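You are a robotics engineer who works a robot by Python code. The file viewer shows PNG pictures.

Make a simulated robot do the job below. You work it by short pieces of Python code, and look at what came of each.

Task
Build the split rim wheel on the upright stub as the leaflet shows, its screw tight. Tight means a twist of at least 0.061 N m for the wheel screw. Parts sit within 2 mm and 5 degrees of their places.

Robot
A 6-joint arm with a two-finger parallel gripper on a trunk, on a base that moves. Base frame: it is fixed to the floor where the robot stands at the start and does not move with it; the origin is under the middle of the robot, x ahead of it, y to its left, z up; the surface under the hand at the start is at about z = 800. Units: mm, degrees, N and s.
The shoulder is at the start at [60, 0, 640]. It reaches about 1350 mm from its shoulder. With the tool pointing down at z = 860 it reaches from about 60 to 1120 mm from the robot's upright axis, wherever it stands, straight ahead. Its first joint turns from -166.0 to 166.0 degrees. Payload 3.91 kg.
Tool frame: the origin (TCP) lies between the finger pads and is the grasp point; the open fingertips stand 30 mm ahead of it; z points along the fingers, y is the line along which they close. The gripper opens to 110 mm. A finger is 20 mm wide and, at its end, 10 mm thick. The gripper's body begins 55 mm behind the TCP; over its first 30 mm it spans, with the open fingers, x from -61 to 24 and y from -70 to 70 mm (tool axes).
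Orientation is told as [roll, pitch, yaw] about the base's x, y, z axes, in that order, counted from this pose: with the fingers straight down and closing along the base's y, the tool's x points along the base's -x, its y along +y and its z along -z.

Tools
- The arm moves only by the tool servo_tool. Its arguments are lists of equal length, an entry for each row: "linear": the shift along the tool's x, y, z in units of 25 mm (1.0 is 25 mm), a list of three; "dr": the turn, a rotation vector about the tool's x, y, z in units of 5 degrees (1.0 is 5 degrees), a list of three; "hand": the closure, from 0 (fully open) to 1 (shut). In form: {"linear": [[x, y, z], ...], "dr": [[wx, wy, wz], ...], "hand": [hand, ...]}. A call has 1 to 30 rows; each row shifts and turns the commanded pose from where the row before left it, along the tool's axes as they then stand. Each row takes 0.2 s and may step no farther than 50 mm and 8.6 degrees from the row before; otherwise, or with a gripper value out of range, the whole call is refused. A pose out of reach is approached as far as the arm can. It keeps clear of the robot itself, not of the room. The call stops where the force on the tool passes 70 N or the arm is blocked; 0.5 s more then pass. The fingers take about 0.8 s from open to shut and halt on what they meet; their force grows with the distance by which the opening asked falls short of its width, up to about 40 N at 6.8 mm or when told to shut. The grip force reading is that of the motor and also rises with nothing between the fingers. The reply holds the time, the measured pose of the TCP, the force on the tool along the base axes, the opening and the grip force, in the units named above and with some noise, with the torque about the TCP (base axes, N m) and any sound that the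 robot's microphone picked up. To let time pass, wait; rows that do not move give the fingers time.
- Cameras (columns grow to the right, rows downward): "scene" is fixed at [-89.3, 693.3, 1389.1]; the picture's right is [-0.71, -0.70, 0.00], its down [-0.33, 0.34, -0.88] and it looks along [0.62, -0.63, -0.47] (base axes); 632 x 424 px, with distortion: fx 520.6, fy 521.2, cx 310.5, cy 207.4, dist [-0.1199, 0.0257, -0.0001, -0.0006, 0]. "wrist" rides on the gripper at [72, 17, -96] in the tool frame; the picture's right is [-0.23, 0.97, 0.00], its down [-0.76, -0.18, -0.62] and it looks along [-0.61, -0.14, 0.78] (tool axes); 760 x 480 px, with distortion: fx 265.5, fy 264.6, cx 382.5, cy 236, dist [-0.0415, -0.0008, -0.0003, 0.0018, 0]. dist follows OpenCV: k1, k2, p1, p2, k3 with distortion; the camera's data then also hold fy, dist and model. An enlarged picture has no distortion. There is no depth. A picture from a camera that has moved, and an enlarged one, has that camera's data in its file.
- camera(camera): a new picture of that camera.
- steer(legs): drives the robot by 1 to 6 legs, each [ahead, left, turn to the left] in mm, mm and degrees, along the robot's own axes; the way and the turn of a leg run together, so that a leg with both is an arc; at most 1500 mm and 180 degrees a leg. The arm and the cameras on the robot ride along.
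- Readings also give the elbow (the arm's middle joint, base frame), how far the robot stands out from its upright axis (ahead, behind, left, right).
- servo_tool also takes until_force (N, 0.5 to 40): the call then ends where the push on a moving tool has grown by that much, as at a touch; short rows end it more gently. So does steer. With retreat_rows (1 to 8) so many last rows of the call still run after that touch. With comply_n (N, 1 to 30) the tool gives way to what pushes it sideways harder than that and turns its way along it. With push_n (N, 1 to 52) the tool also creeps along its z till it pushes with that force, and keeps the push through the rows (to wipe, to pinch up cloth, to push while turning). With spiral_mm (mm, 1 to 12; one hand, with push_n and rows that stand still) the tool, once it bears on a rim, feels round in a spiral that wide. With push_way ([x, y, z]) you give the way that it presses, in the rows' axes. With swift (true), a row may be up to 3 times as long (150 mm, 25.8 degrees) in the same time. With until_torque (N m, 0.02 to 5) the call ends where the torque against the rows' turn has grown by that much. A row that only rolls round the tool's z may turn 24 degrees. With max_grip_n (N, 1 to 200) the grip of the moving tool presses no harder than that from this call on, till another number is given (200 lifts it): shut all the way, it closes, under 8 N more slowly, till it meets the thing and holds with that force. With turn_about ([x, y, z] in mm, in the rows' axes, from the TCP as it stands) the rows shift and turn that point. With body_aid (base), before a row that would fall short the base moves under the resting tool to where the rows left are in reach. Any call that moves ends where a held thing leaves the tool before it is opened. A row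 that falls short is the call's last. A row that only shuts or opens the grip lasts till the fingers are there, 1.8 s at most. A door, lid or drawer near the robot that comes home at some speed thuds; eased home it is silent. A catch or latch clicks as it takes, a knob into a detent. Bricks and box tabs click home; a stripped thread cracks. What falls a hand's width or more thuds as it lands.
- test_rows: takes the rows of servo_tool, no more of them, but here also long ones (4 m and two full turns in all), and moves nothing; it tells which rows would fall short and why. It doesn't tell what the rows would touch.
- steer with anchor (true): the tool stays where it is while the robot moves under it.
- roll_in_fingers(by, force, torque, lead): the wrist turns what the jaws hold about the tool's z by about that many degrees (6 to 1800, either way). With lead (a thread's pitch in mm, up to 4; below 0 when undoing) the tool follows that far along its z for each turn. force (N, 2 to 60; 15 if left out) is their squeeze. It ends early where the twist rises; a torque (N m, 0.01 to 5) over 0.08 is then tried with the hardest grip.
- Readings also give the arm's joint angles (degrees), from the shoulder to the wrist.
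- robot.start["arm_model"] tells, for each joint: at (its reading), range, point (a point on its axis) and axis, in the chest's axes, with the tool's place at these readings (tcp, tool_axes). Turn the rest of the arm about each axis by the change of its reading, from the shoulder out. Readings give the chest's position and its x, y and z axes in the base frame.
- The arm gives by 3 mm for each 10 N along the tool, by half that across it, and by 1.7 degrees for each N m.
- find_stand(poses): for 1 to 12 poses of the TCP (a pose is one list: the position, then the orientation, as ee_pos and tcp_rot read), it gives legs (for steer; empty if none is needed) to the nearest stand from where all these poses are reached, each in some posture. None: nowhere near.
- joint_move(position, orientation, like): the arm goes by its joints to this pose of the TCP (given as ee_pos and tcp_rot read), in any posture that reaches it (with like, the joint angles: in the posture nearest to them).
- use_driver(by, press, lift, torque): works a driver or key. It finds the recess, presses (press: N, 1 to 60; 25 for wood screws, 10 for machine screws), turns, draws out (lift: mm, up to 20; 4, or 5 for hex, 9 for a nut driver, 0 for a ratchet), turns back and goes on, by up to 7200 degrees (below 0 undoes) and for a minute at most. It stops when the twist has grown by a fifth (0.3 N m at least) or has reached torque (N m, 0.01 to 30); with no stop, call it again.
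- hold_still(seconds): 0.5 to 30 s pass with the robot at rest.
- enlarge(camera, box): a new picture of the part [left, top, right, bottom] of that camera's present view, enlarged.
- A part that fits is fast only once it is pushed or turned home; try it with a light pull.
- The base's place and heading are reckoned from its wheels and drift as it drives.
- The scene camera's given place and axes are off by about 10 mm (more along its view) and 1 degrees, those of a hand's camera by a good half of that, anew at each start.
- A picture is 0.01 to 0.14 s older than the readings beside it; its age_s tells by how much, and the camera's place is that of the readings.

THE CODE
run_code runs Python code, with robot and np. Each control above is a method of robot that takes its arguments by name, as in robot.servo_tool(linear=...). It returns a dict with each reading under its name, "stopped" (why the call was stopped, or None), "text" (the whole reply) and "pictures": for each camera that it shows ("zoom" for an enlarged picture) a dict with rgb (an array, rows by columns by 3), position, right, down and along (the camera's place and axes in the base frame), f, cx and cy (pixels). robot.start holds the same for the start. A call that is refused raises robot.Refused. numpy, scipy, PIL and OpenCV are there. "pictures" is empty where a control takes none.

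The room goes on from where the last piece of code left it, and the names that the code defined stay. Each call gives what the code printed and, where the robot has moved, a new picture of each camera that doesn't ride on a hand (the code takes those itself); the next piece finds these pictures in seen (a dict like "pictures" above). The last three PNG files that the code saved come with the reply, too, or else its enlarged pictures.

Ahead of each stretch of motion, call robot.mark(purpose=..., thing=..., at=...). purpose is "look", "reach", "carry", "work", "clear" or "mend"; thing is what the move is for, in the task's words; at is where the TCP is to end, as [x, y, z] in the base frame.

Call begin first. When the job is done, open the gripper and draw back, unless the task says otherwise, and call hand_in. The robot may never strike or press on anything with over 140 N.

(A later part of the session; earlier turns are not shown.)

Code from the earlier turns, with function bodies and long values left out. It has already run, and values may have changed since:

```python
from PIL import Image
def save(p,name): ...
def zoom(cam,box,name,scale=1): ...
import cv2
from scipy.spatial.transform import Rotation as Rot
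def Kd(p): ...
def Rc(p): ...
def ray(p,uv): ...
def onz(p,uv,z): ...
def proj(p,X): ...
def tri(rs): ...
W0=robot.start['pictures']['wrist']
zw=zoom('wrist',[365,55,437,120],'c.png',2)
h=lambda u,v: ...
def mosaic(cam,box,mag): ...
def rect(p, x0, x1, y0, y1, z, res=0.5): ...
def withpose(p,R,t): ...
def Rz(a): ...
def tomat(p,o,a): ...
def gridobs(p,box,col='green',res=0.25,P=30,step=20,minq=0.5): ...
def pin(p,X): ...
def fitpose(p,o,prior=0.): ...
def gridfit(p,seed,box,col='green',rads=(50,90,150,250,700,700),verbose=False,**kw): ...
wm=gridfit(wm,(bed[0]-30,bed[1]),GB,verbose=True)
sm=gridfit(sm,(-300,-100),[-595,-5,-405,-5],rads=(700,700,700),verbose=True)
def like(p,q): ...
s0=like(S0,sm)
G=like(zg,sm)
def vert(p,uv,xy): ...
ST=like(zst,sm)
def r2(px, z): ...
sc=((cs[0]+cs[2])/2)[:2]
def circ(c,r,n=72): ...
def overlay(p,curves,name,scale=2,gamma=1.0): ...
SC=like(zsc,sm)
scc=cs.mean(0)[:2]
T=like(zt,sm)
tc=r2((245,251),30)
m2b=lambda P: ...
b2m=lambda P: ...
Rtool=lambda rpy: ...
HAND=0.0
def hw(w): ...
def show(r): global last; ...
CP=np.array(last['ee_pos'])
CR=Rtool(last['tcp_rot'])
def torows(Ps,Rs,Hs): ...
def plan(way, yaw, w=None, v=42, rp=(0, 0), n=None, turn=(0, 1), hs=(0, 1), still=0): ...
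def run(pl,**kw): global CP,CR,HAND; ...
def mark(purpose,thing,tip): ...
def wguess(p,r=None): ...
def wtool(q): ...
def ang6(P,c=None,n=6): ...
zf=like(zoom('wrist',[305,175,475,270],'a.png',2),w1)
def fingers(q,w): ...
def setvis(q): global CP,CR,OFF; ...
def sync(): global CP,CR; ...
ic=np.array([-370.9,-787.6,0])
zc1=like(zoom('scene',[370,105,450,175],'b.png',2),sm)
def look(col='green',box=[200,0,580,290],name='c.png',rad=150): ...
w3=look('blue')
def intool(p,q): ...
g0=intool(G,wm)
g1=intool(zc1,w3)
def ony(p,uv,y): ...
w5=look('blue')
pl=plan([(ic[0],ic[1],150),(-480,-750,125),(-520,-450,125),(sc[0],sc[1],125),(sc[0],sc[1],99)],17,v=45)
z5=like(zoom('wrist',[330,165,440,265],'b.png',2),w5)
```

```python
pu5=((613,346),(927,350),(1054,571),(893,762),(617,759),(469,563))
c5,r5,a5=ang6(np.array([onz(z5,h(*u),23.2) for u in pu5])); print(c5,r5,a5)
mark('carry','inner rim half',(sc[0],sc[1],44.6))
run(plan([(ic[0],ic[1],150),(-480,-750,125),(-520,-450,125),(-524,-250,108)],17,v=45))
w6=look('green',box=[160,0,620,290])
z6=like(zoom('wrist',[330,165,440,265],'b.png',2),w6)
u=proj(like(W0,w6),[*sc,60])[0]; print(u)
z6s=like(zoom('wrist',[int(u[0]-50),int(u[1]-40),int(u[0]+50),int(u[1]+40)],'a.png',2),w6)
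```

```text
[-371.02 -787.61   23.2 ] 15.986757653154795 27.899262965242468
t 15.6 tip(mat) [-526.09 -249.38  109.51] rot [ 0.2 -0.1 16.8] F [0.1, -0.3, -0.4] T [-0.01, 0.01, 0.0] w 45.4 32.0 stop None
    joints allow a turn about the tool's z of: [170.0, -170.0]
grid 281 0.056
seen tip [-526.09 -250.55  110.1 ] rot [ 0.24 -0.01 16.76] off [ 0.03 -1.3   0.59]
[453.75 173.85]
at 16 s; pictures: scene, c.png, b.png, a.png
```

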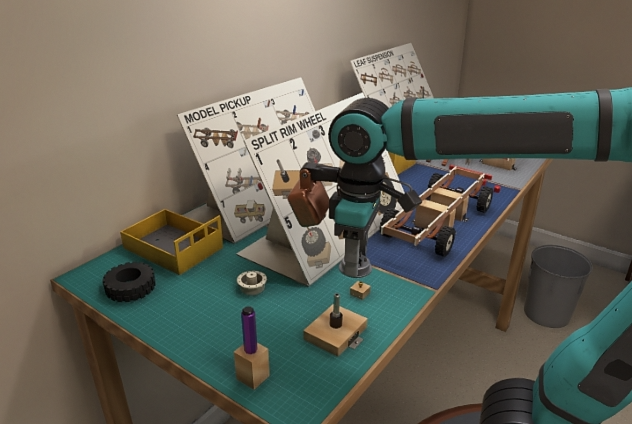

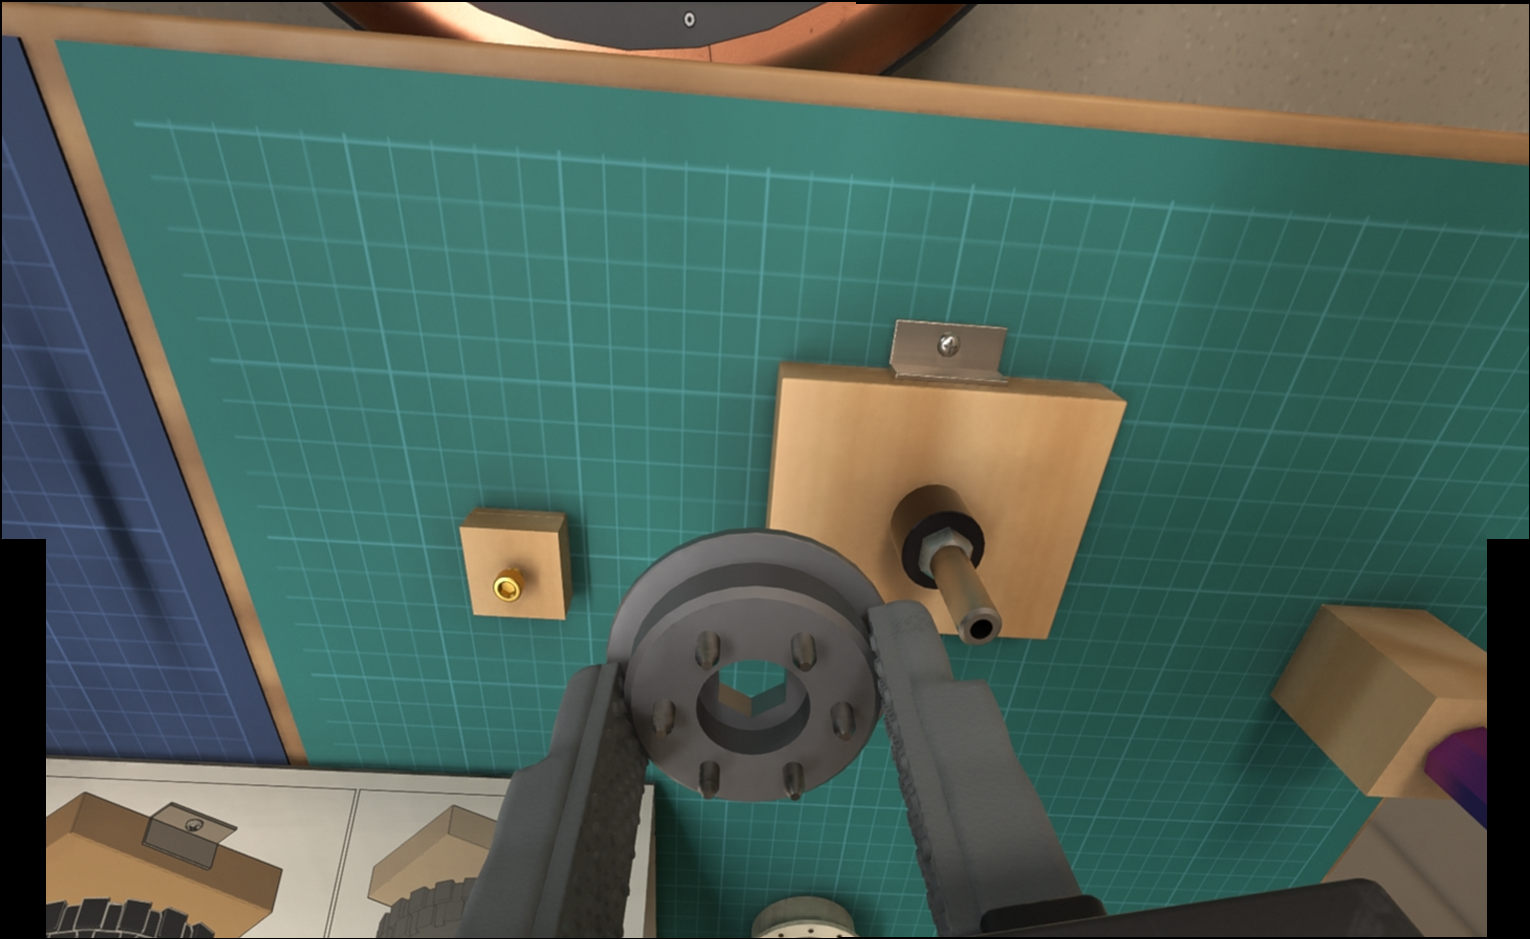

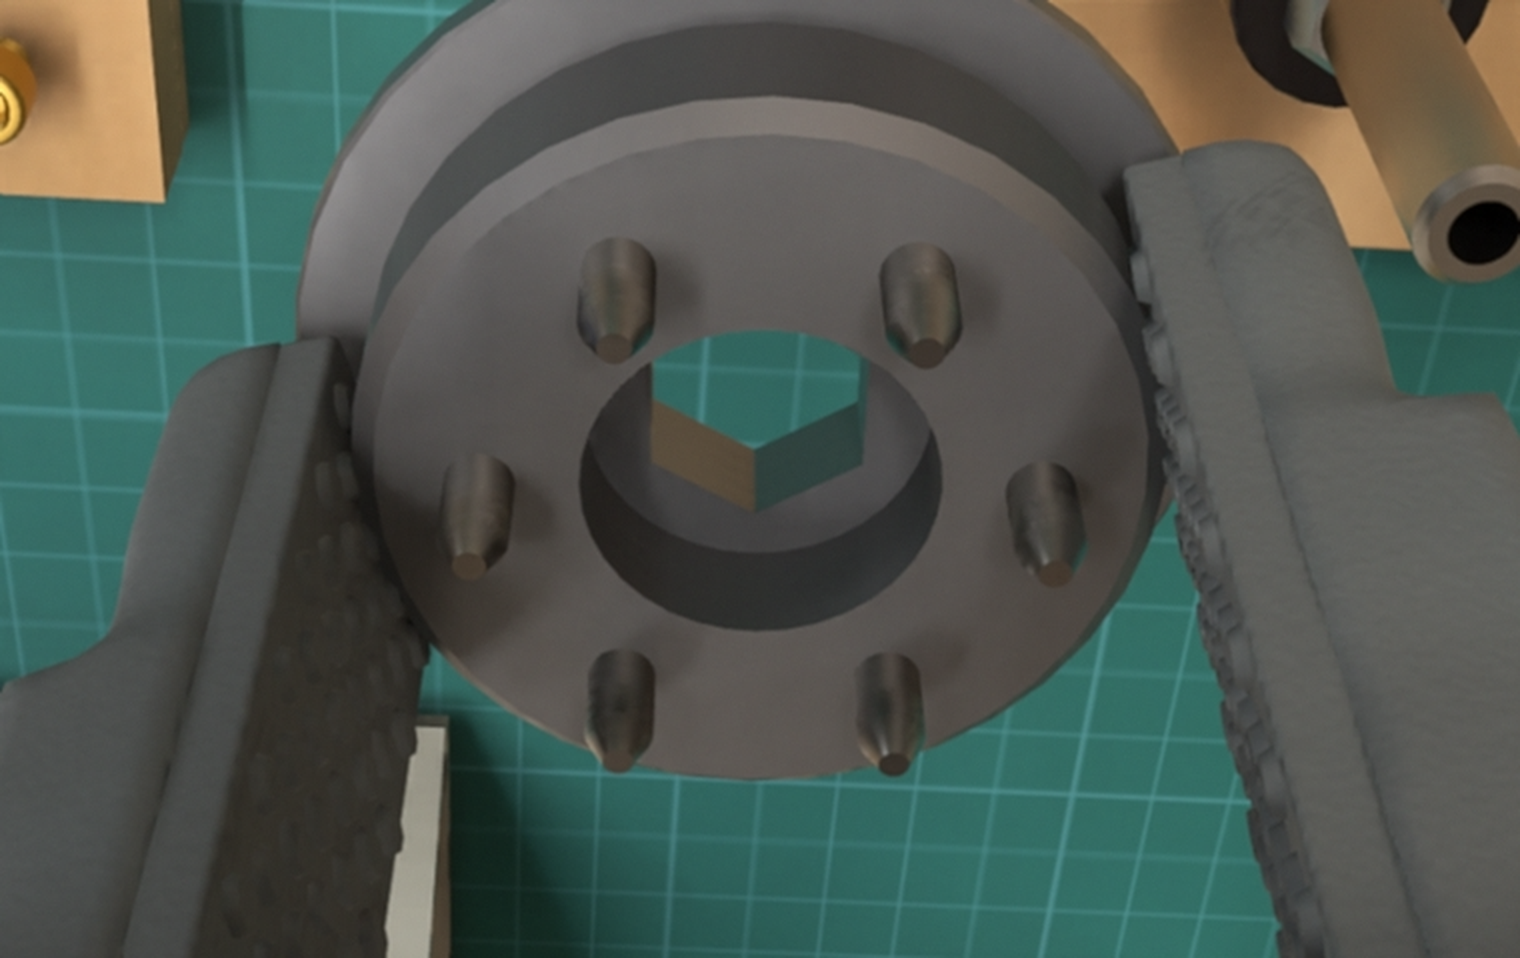

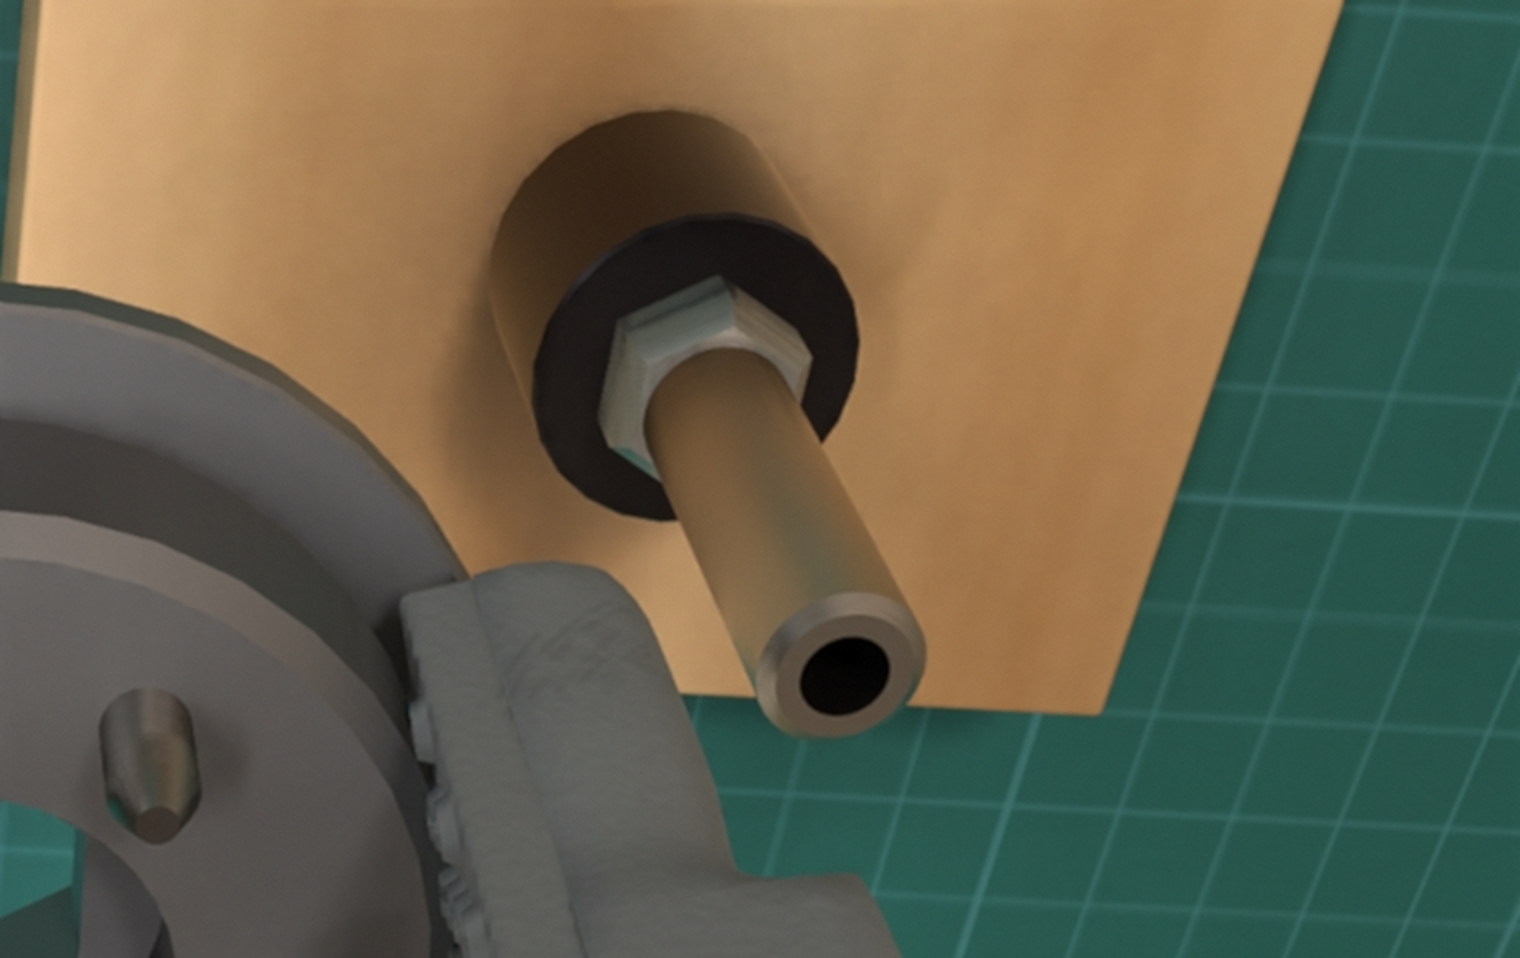

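```python
stub,e=tri([ray(ST,h(609.5,125)),ray(z6s,h(844.5,676))]); print(stub,e)
P=np.array([onz(z6s,h(*u),40) for u in ((720,276),(617,319),(598,415))]); print(P-stub,ang6(P,stub)); d=P[2]-P[0]; print(np.degrees(np.arctan2(d[1],d[0])),np.linalg.norm(d))
def hexa(c,r,a,n=6,k=5):
    V=np.array([[c[0]+r*np.cos(np.radians(a+360/n*i)),c[1]+r*np.sin(np.radians(a+360/n*i)),c[2]] for i in range(n+1)])
    return np.concatenate([np.linspace(V[i],V[i+1],k,endpoint=False) for i in range(n)])
def wz(w,X,name,hw_=50):
    u=proj(like(W0,w),X)[0]; return like(zoom('wrist',[int(u[0]-hw_),int(u[1]-hw_*.63),int(u[0]+hw_),int(u[1]+hw_*.63)],name,2),w)
def sz(X,name,hw_=35):
    u=proj(s0,X)[0]; return like(zoom('scene',[int(u[0]-hw_),int(u[1]-hw_*.67),int(u[0]+hw_),int(u[1]+hw_*.67)],name,2),sm)
zz=wz(w6,[*stub[:2],43],'a.png',24); overlay(zz,[hexa([*stub[:2],40],6.93,0),circ([*stub[:2],40],11)],'a.png')
zz2=sz([*stub[:2],43],'b.png',12); overlay(zz2,[hexa([*stub[:2],40],6.93,0),circ([*stub[:2],40],11)],'b.png')
z6c=wz(w6,[*scc,20],'c.png',35)
```

```text
[-524.86 -198.78   81.98] [np.float64(0.13617105837177687), np.float64(0.13617105837173554)]
[[ -6.65   0.17 -41.98]
 [ -3.31  -6.04 -41.98]
 [  3.48  -5.95 -41.98]] (array([-524.86, -198.78,   81.98]), np.float64(6.810697136641639), np.float64(0.059737242736364764))
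-31.14123663028167 11.838022540048614
at 16 s; pictures: a.png, b.png, c.png
```

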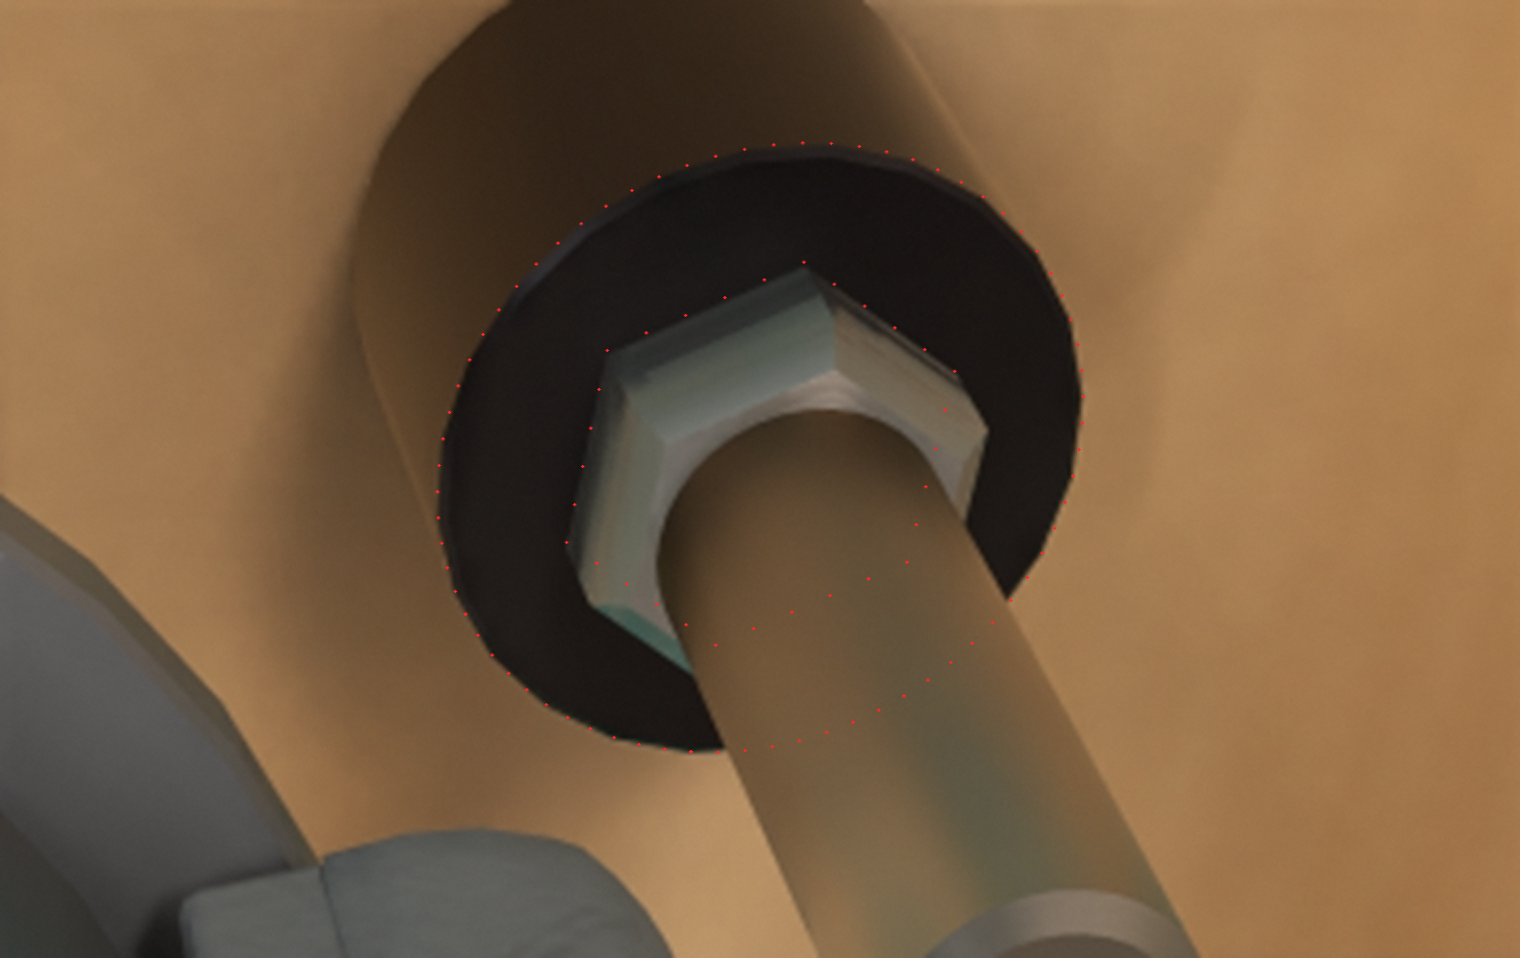

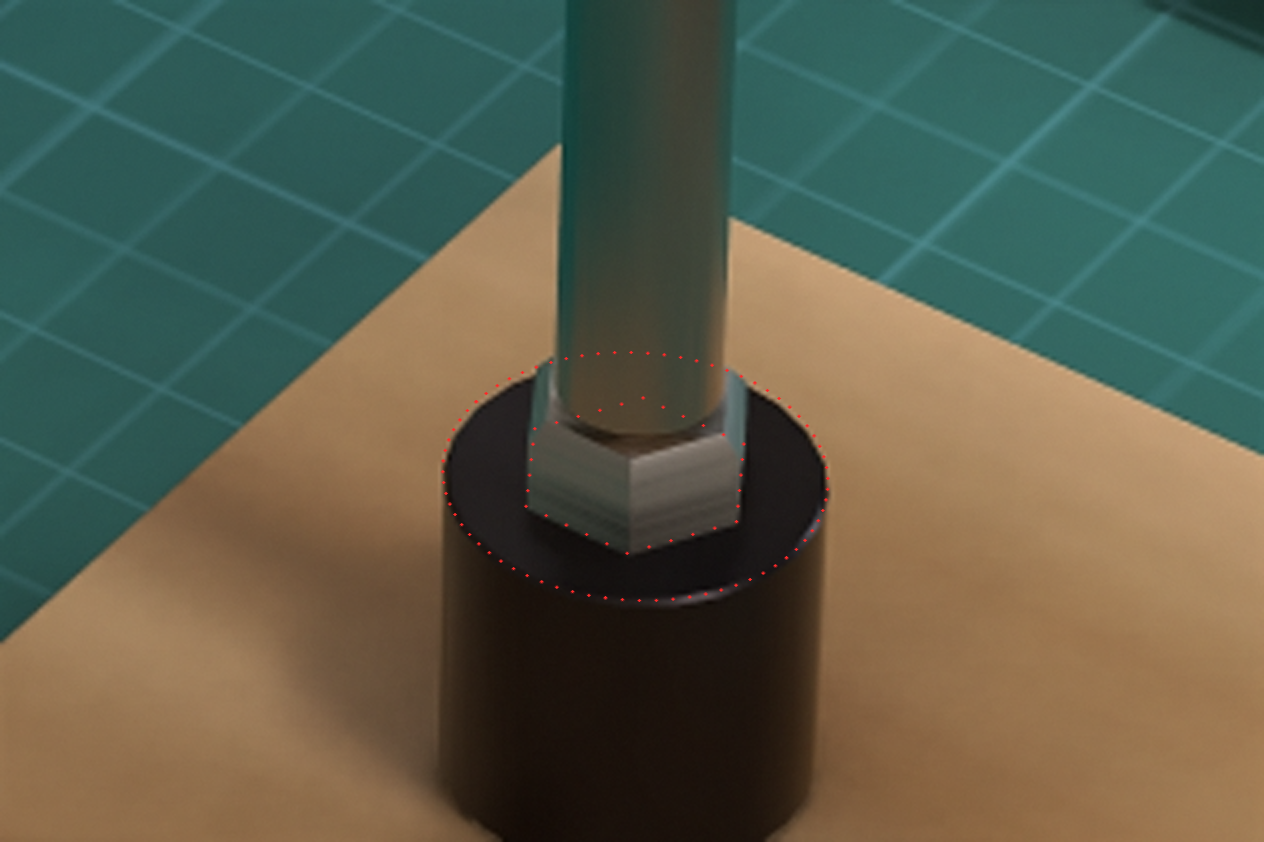

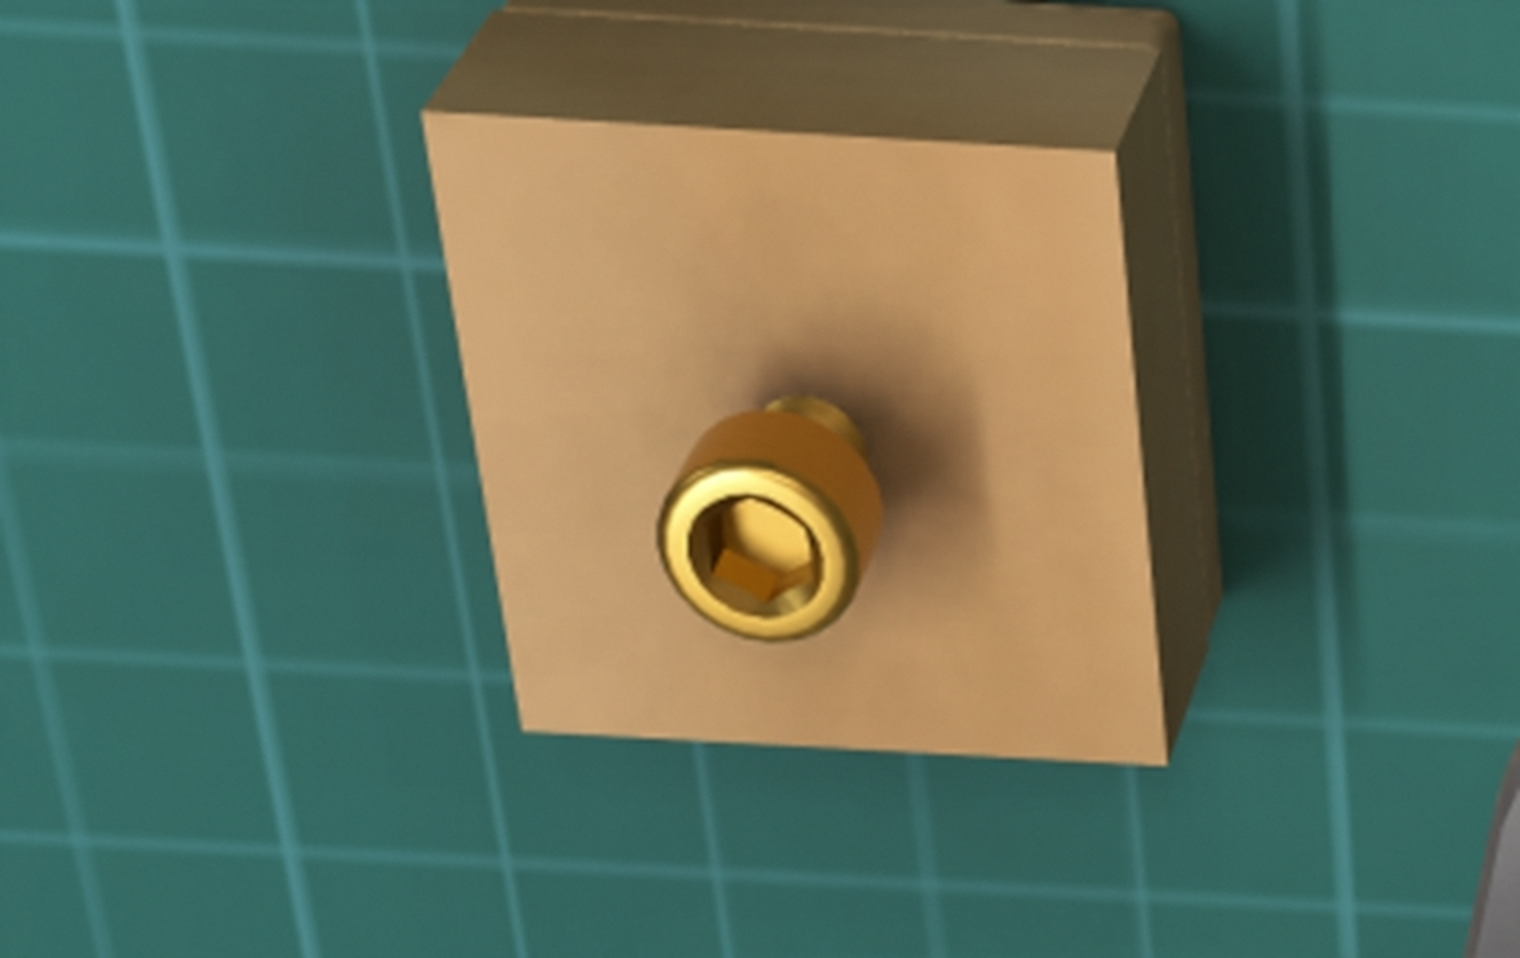

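```python
screw,e=tri([ray(SC,h(635,246)),ray(z6c,h(756,555))]); print(screw,e)
stub=np.array([-524.85,-198.7,82.])
t1=stub[:2]+[0.62,-0.12]
run(plan([(*t1,108),(*t1,91)],14.3,v=24,rp=(0.1,0)))
w7=look('green',box=[160,0,620,290])
_=sz([*stub[:2],85],'b.png',35)
```

```text
[-499.81 -318.71   25.89] [np.float64(0.15330552235861888), np.float64(0.1533055223585388)]
t 17.7 tip(mat) [-525.69 -196.08   88.81] rot [ 0.  -0.3 14.6] F [-0.1, -0.3, -0.3] T [0.0, -0.01, 0.04] w 45.4 31.5 stop None
    joints allow a turn about the tool's z of: [160.0, -180.0]
grid 327 0.04
seen tip [-525.89 -198.56   88.81] rot [-0.04 -0.14 14.57] off [-0.27 -2.48  0.  ]
at 18 s; pictures: scene, c.png, b.png
```

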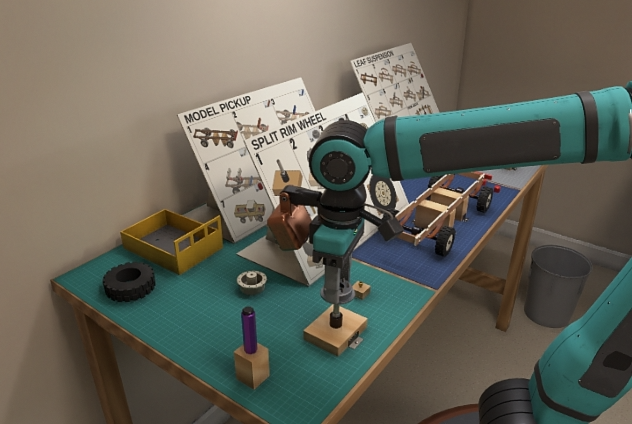

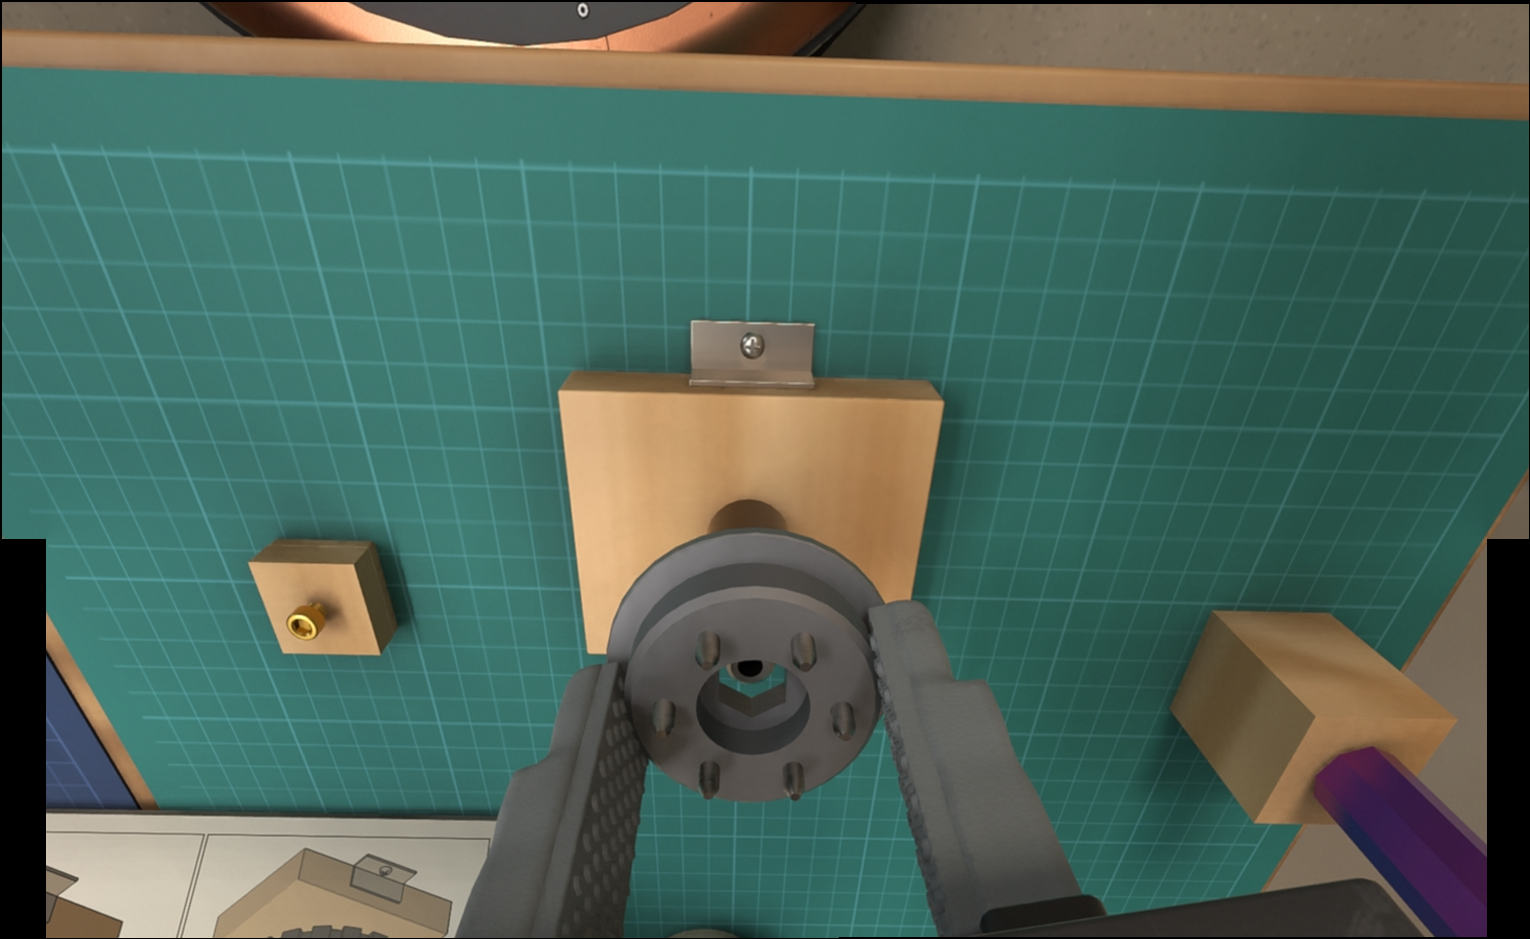

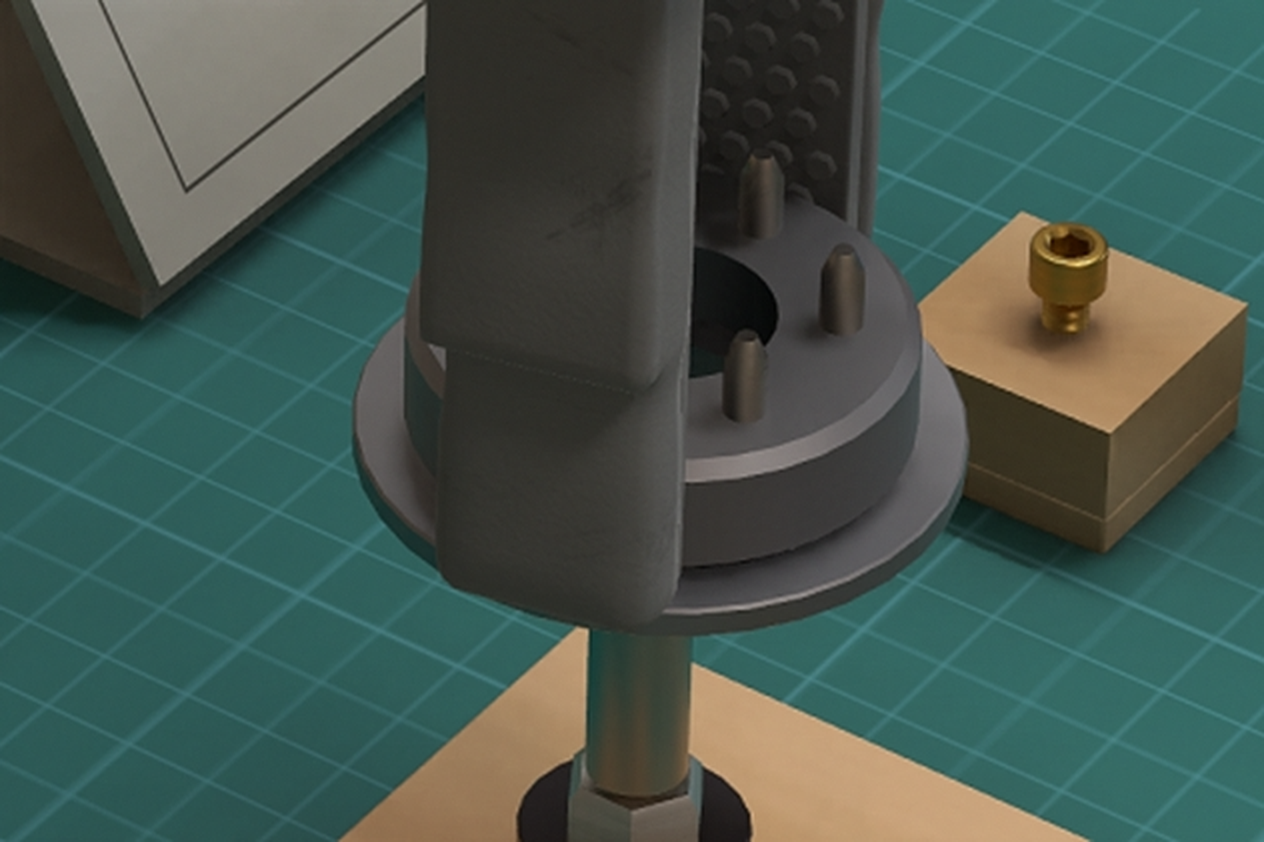

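```python
def cat(*segs):
    # each segment: kwargs of plan, chained
    global CP,CR,HAND
    keep=(CP.copy(),CR.copy(),HAND); Ps=[];Rs=[];Hs=[]
    for s in segs:
        p,r,hh=plan(**s); Ps+=list(p);Rs+=list(r);Hs+=list(hh); CP,CR,HAND=p[-1].copy(),r[-1],float(hh[-1])
    CP,CR,HAND=keep; return np.array(Ps),Rs,np.array(Hs)
run(cat(dict(way=[(*t1,87.8)],yaw=14.4,n=2),dict(way=[(*t1,54)],yaw=14.4,v=5)),until_force=5)
w8=look('green',box=[160,0,620,290])
_=sz([*stub[:2],55],'b.png',35)
```

```text
t 20.5 tip(mat) [-524.59 -196.84   54.51] rot [ 0.  -0.3 14.5] F [0.4, 0.9, -0.5] T [0.02, 0.03, -0.01] w 45.4 31.5 stop None
    joints allow a turn about the tool's z of: [160.0, -180.0]
grid 252 0.042
seen tip [-523.73 -198.04   54.77] rot [-0.05 -0.14 14.56] off [ 0.78 -1.18  0.26]
at 20 s; pictures: scene, c.png, b.png
```

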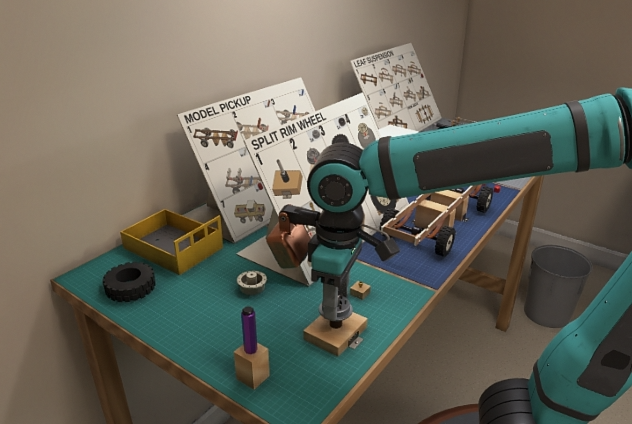

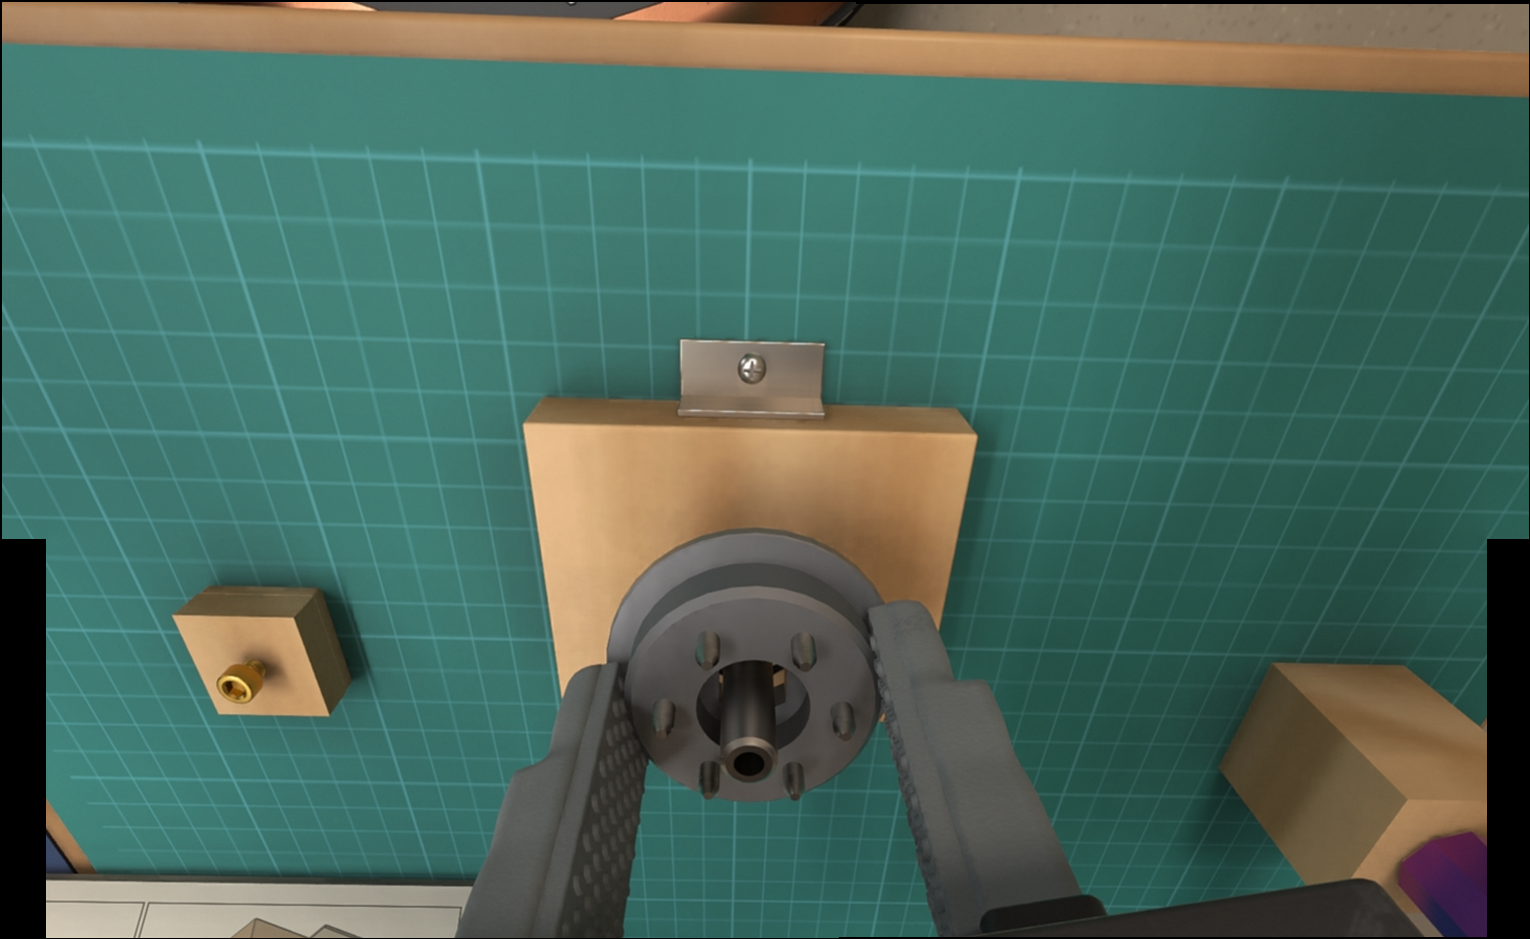

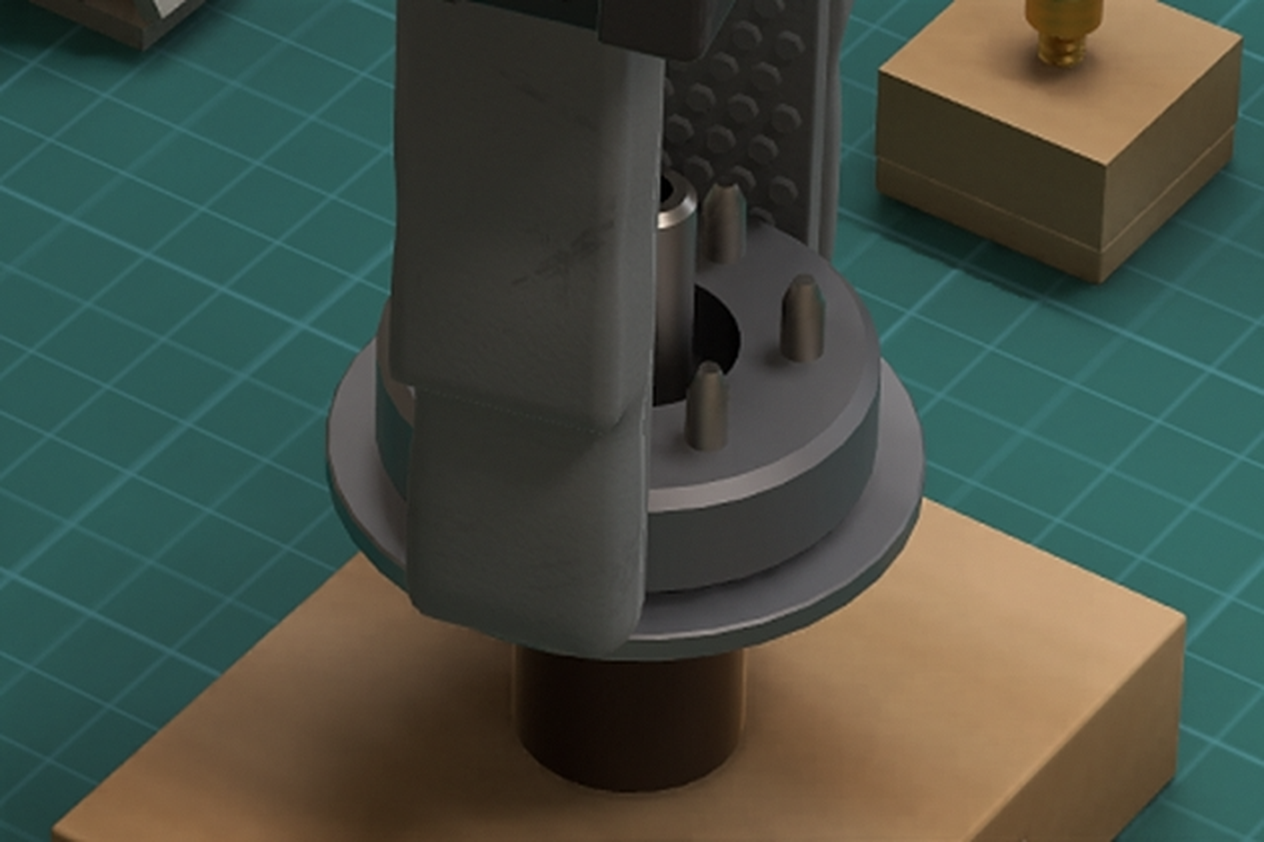

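```python
run(plan([(t1[0]+.1,t1[1]+.1,53),(t1[0]+.1,t1[1]+.1,42)],14.45,v=2.2),until_force=6)
w9=look('green',box=[160,0,620,290])
_=sz([*stub[:2],50],'b.png',35)
```

```text
t 22.7 tip(mat) [-523.69 -199.     44.11] rot [ 0.   0.  14.1] F [1.8, 0.1, 5.3] T [0.07, -0.04, 0.01] w 45.4 31.4 stop None
    joints allow a turn about the tool's z of: [160.0, -180.0]
grid 225 0.041
seen tip [-524.28 -199.28   44.5 ] rot [-0.    0.07 14.05] off [-0.55 -0.28  0.38]
at 23 s; pictures: scene, c.png, b.png
```

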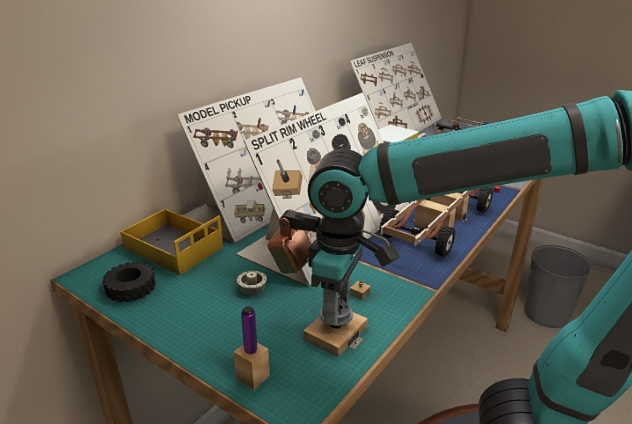

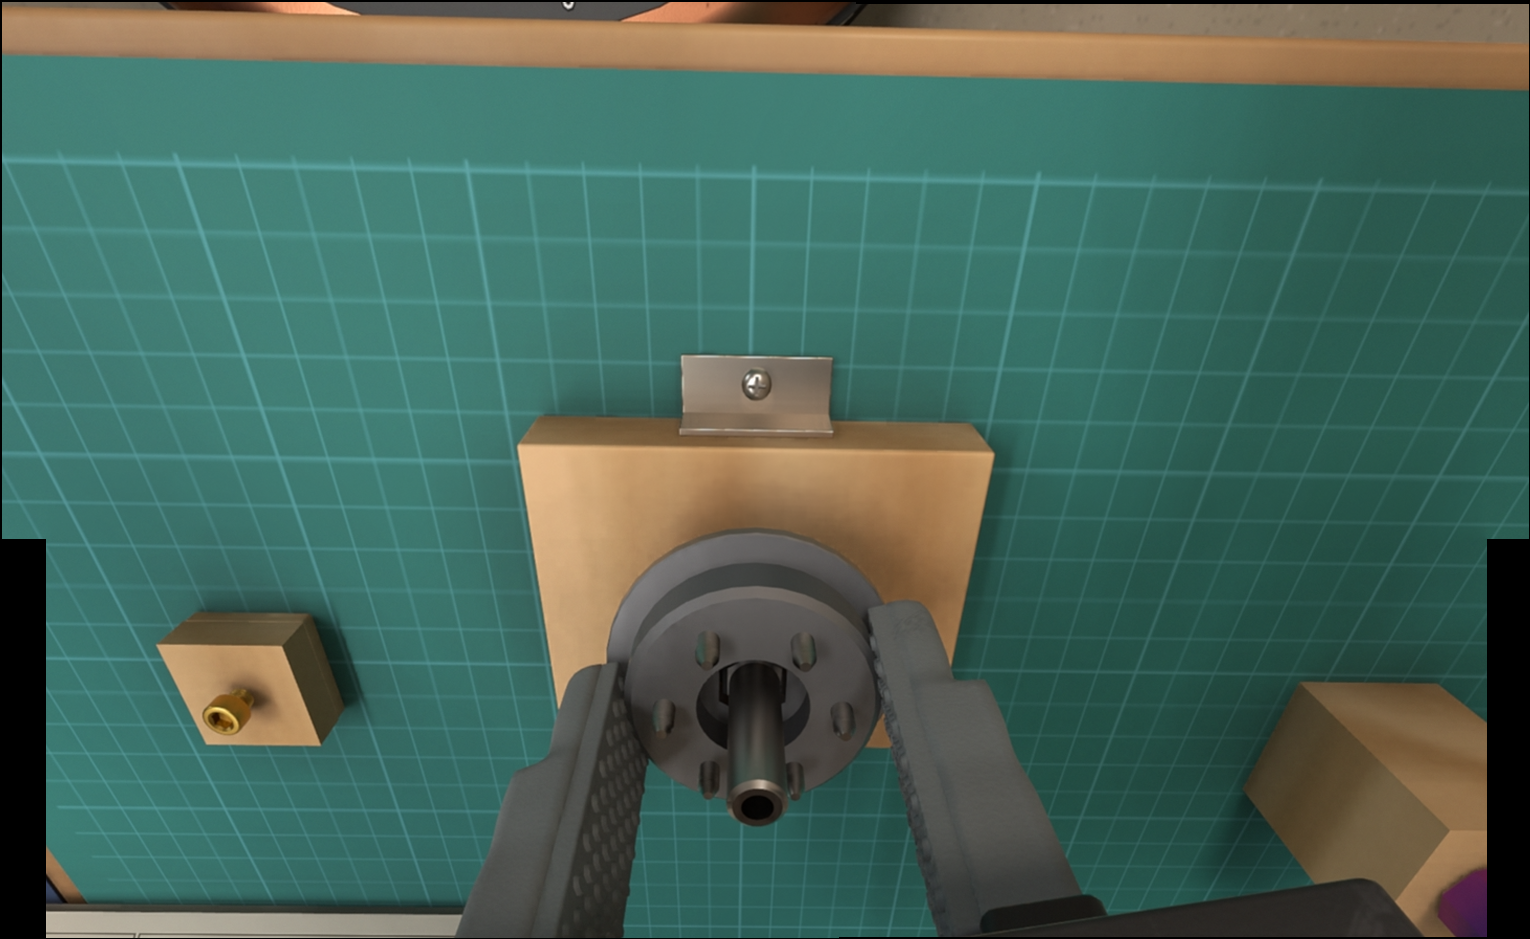

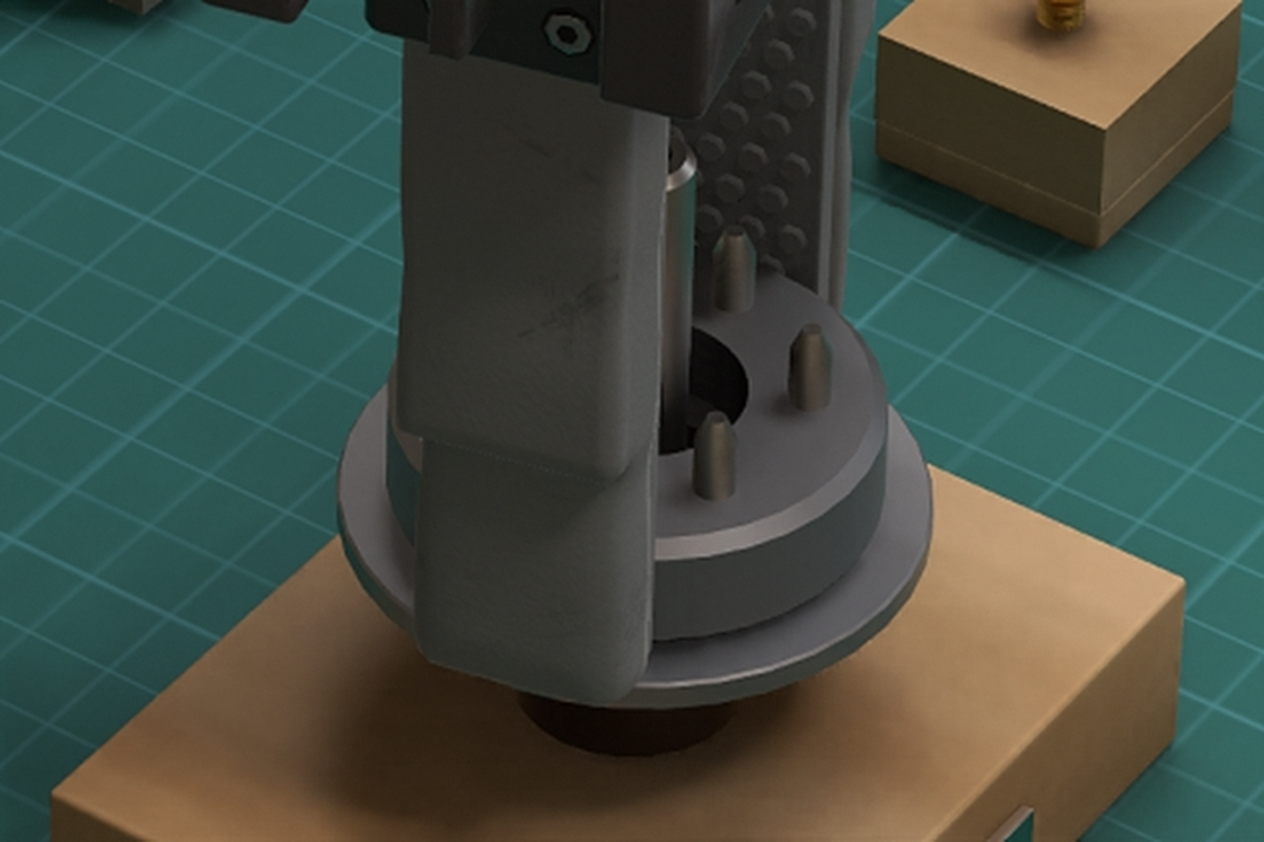

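```python
zl=zoom('scene',[355,160,425,225],'a.png',2)
im=np.array(Image.open('a.png'))
src=np.float32([[326,332],[592,158],[744,525],[489,719]]); dst=np.float32([[-45,-35],[45,-35],[45,35],[-45,35]])*7+400
a=cv2.warpPerspective(im,cv2.getPerspectiveTransform(src,dst),(800,800))
b=rect(T,tc[0]-400/7,tc[0]+400/7,tc[1]-400/7,tc[1]+400/7,28,1/7)[:800,:800]
b=((b/255.)**.5*255).astype(np.uint8)
for x in (a,b): cv2.line(x,(400,0),(400,800),(255,0,0)); cv2.line(x,(0,400),(800,400),(255,0,0))
Image.fromarray(np.hstack([a,b])).save('a.png')
def rr(q,px):
    P=np.array([30-px[1]*.5,30-px[0]*.5,0]); v=P-q['position']; return q['position'],v/np.linalg.norm(v)
print('headboard',tri([rr(sm,(532,197)),rr(wm,(340,304))]))
print('side wall',tri([rr(sm,(453,303)),rr(wm,(360,330))]))
P=np.array([onz(like(zw,wm),h(*u),3) for u in ((777,255),(919,387),(884,592),(716,671),(577,547),(603,341))]); print(ang6(P))
```

```text
headboard (array([-177.22, -155.11,   78.48]), [np.float64(0.015872701521997334), np.float64(0.015872701522037434)])
side wall (array([-166.47, -158.81,   39.69]), [np.float64(4.485680686527589), np.float64(4.485680686527584)])
(array([-324.14, -211.59,    3.  ]), np.float64(16.059158093187673), np.float64(-28.584909906536065))
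at 23 s; pictures: a.png
```

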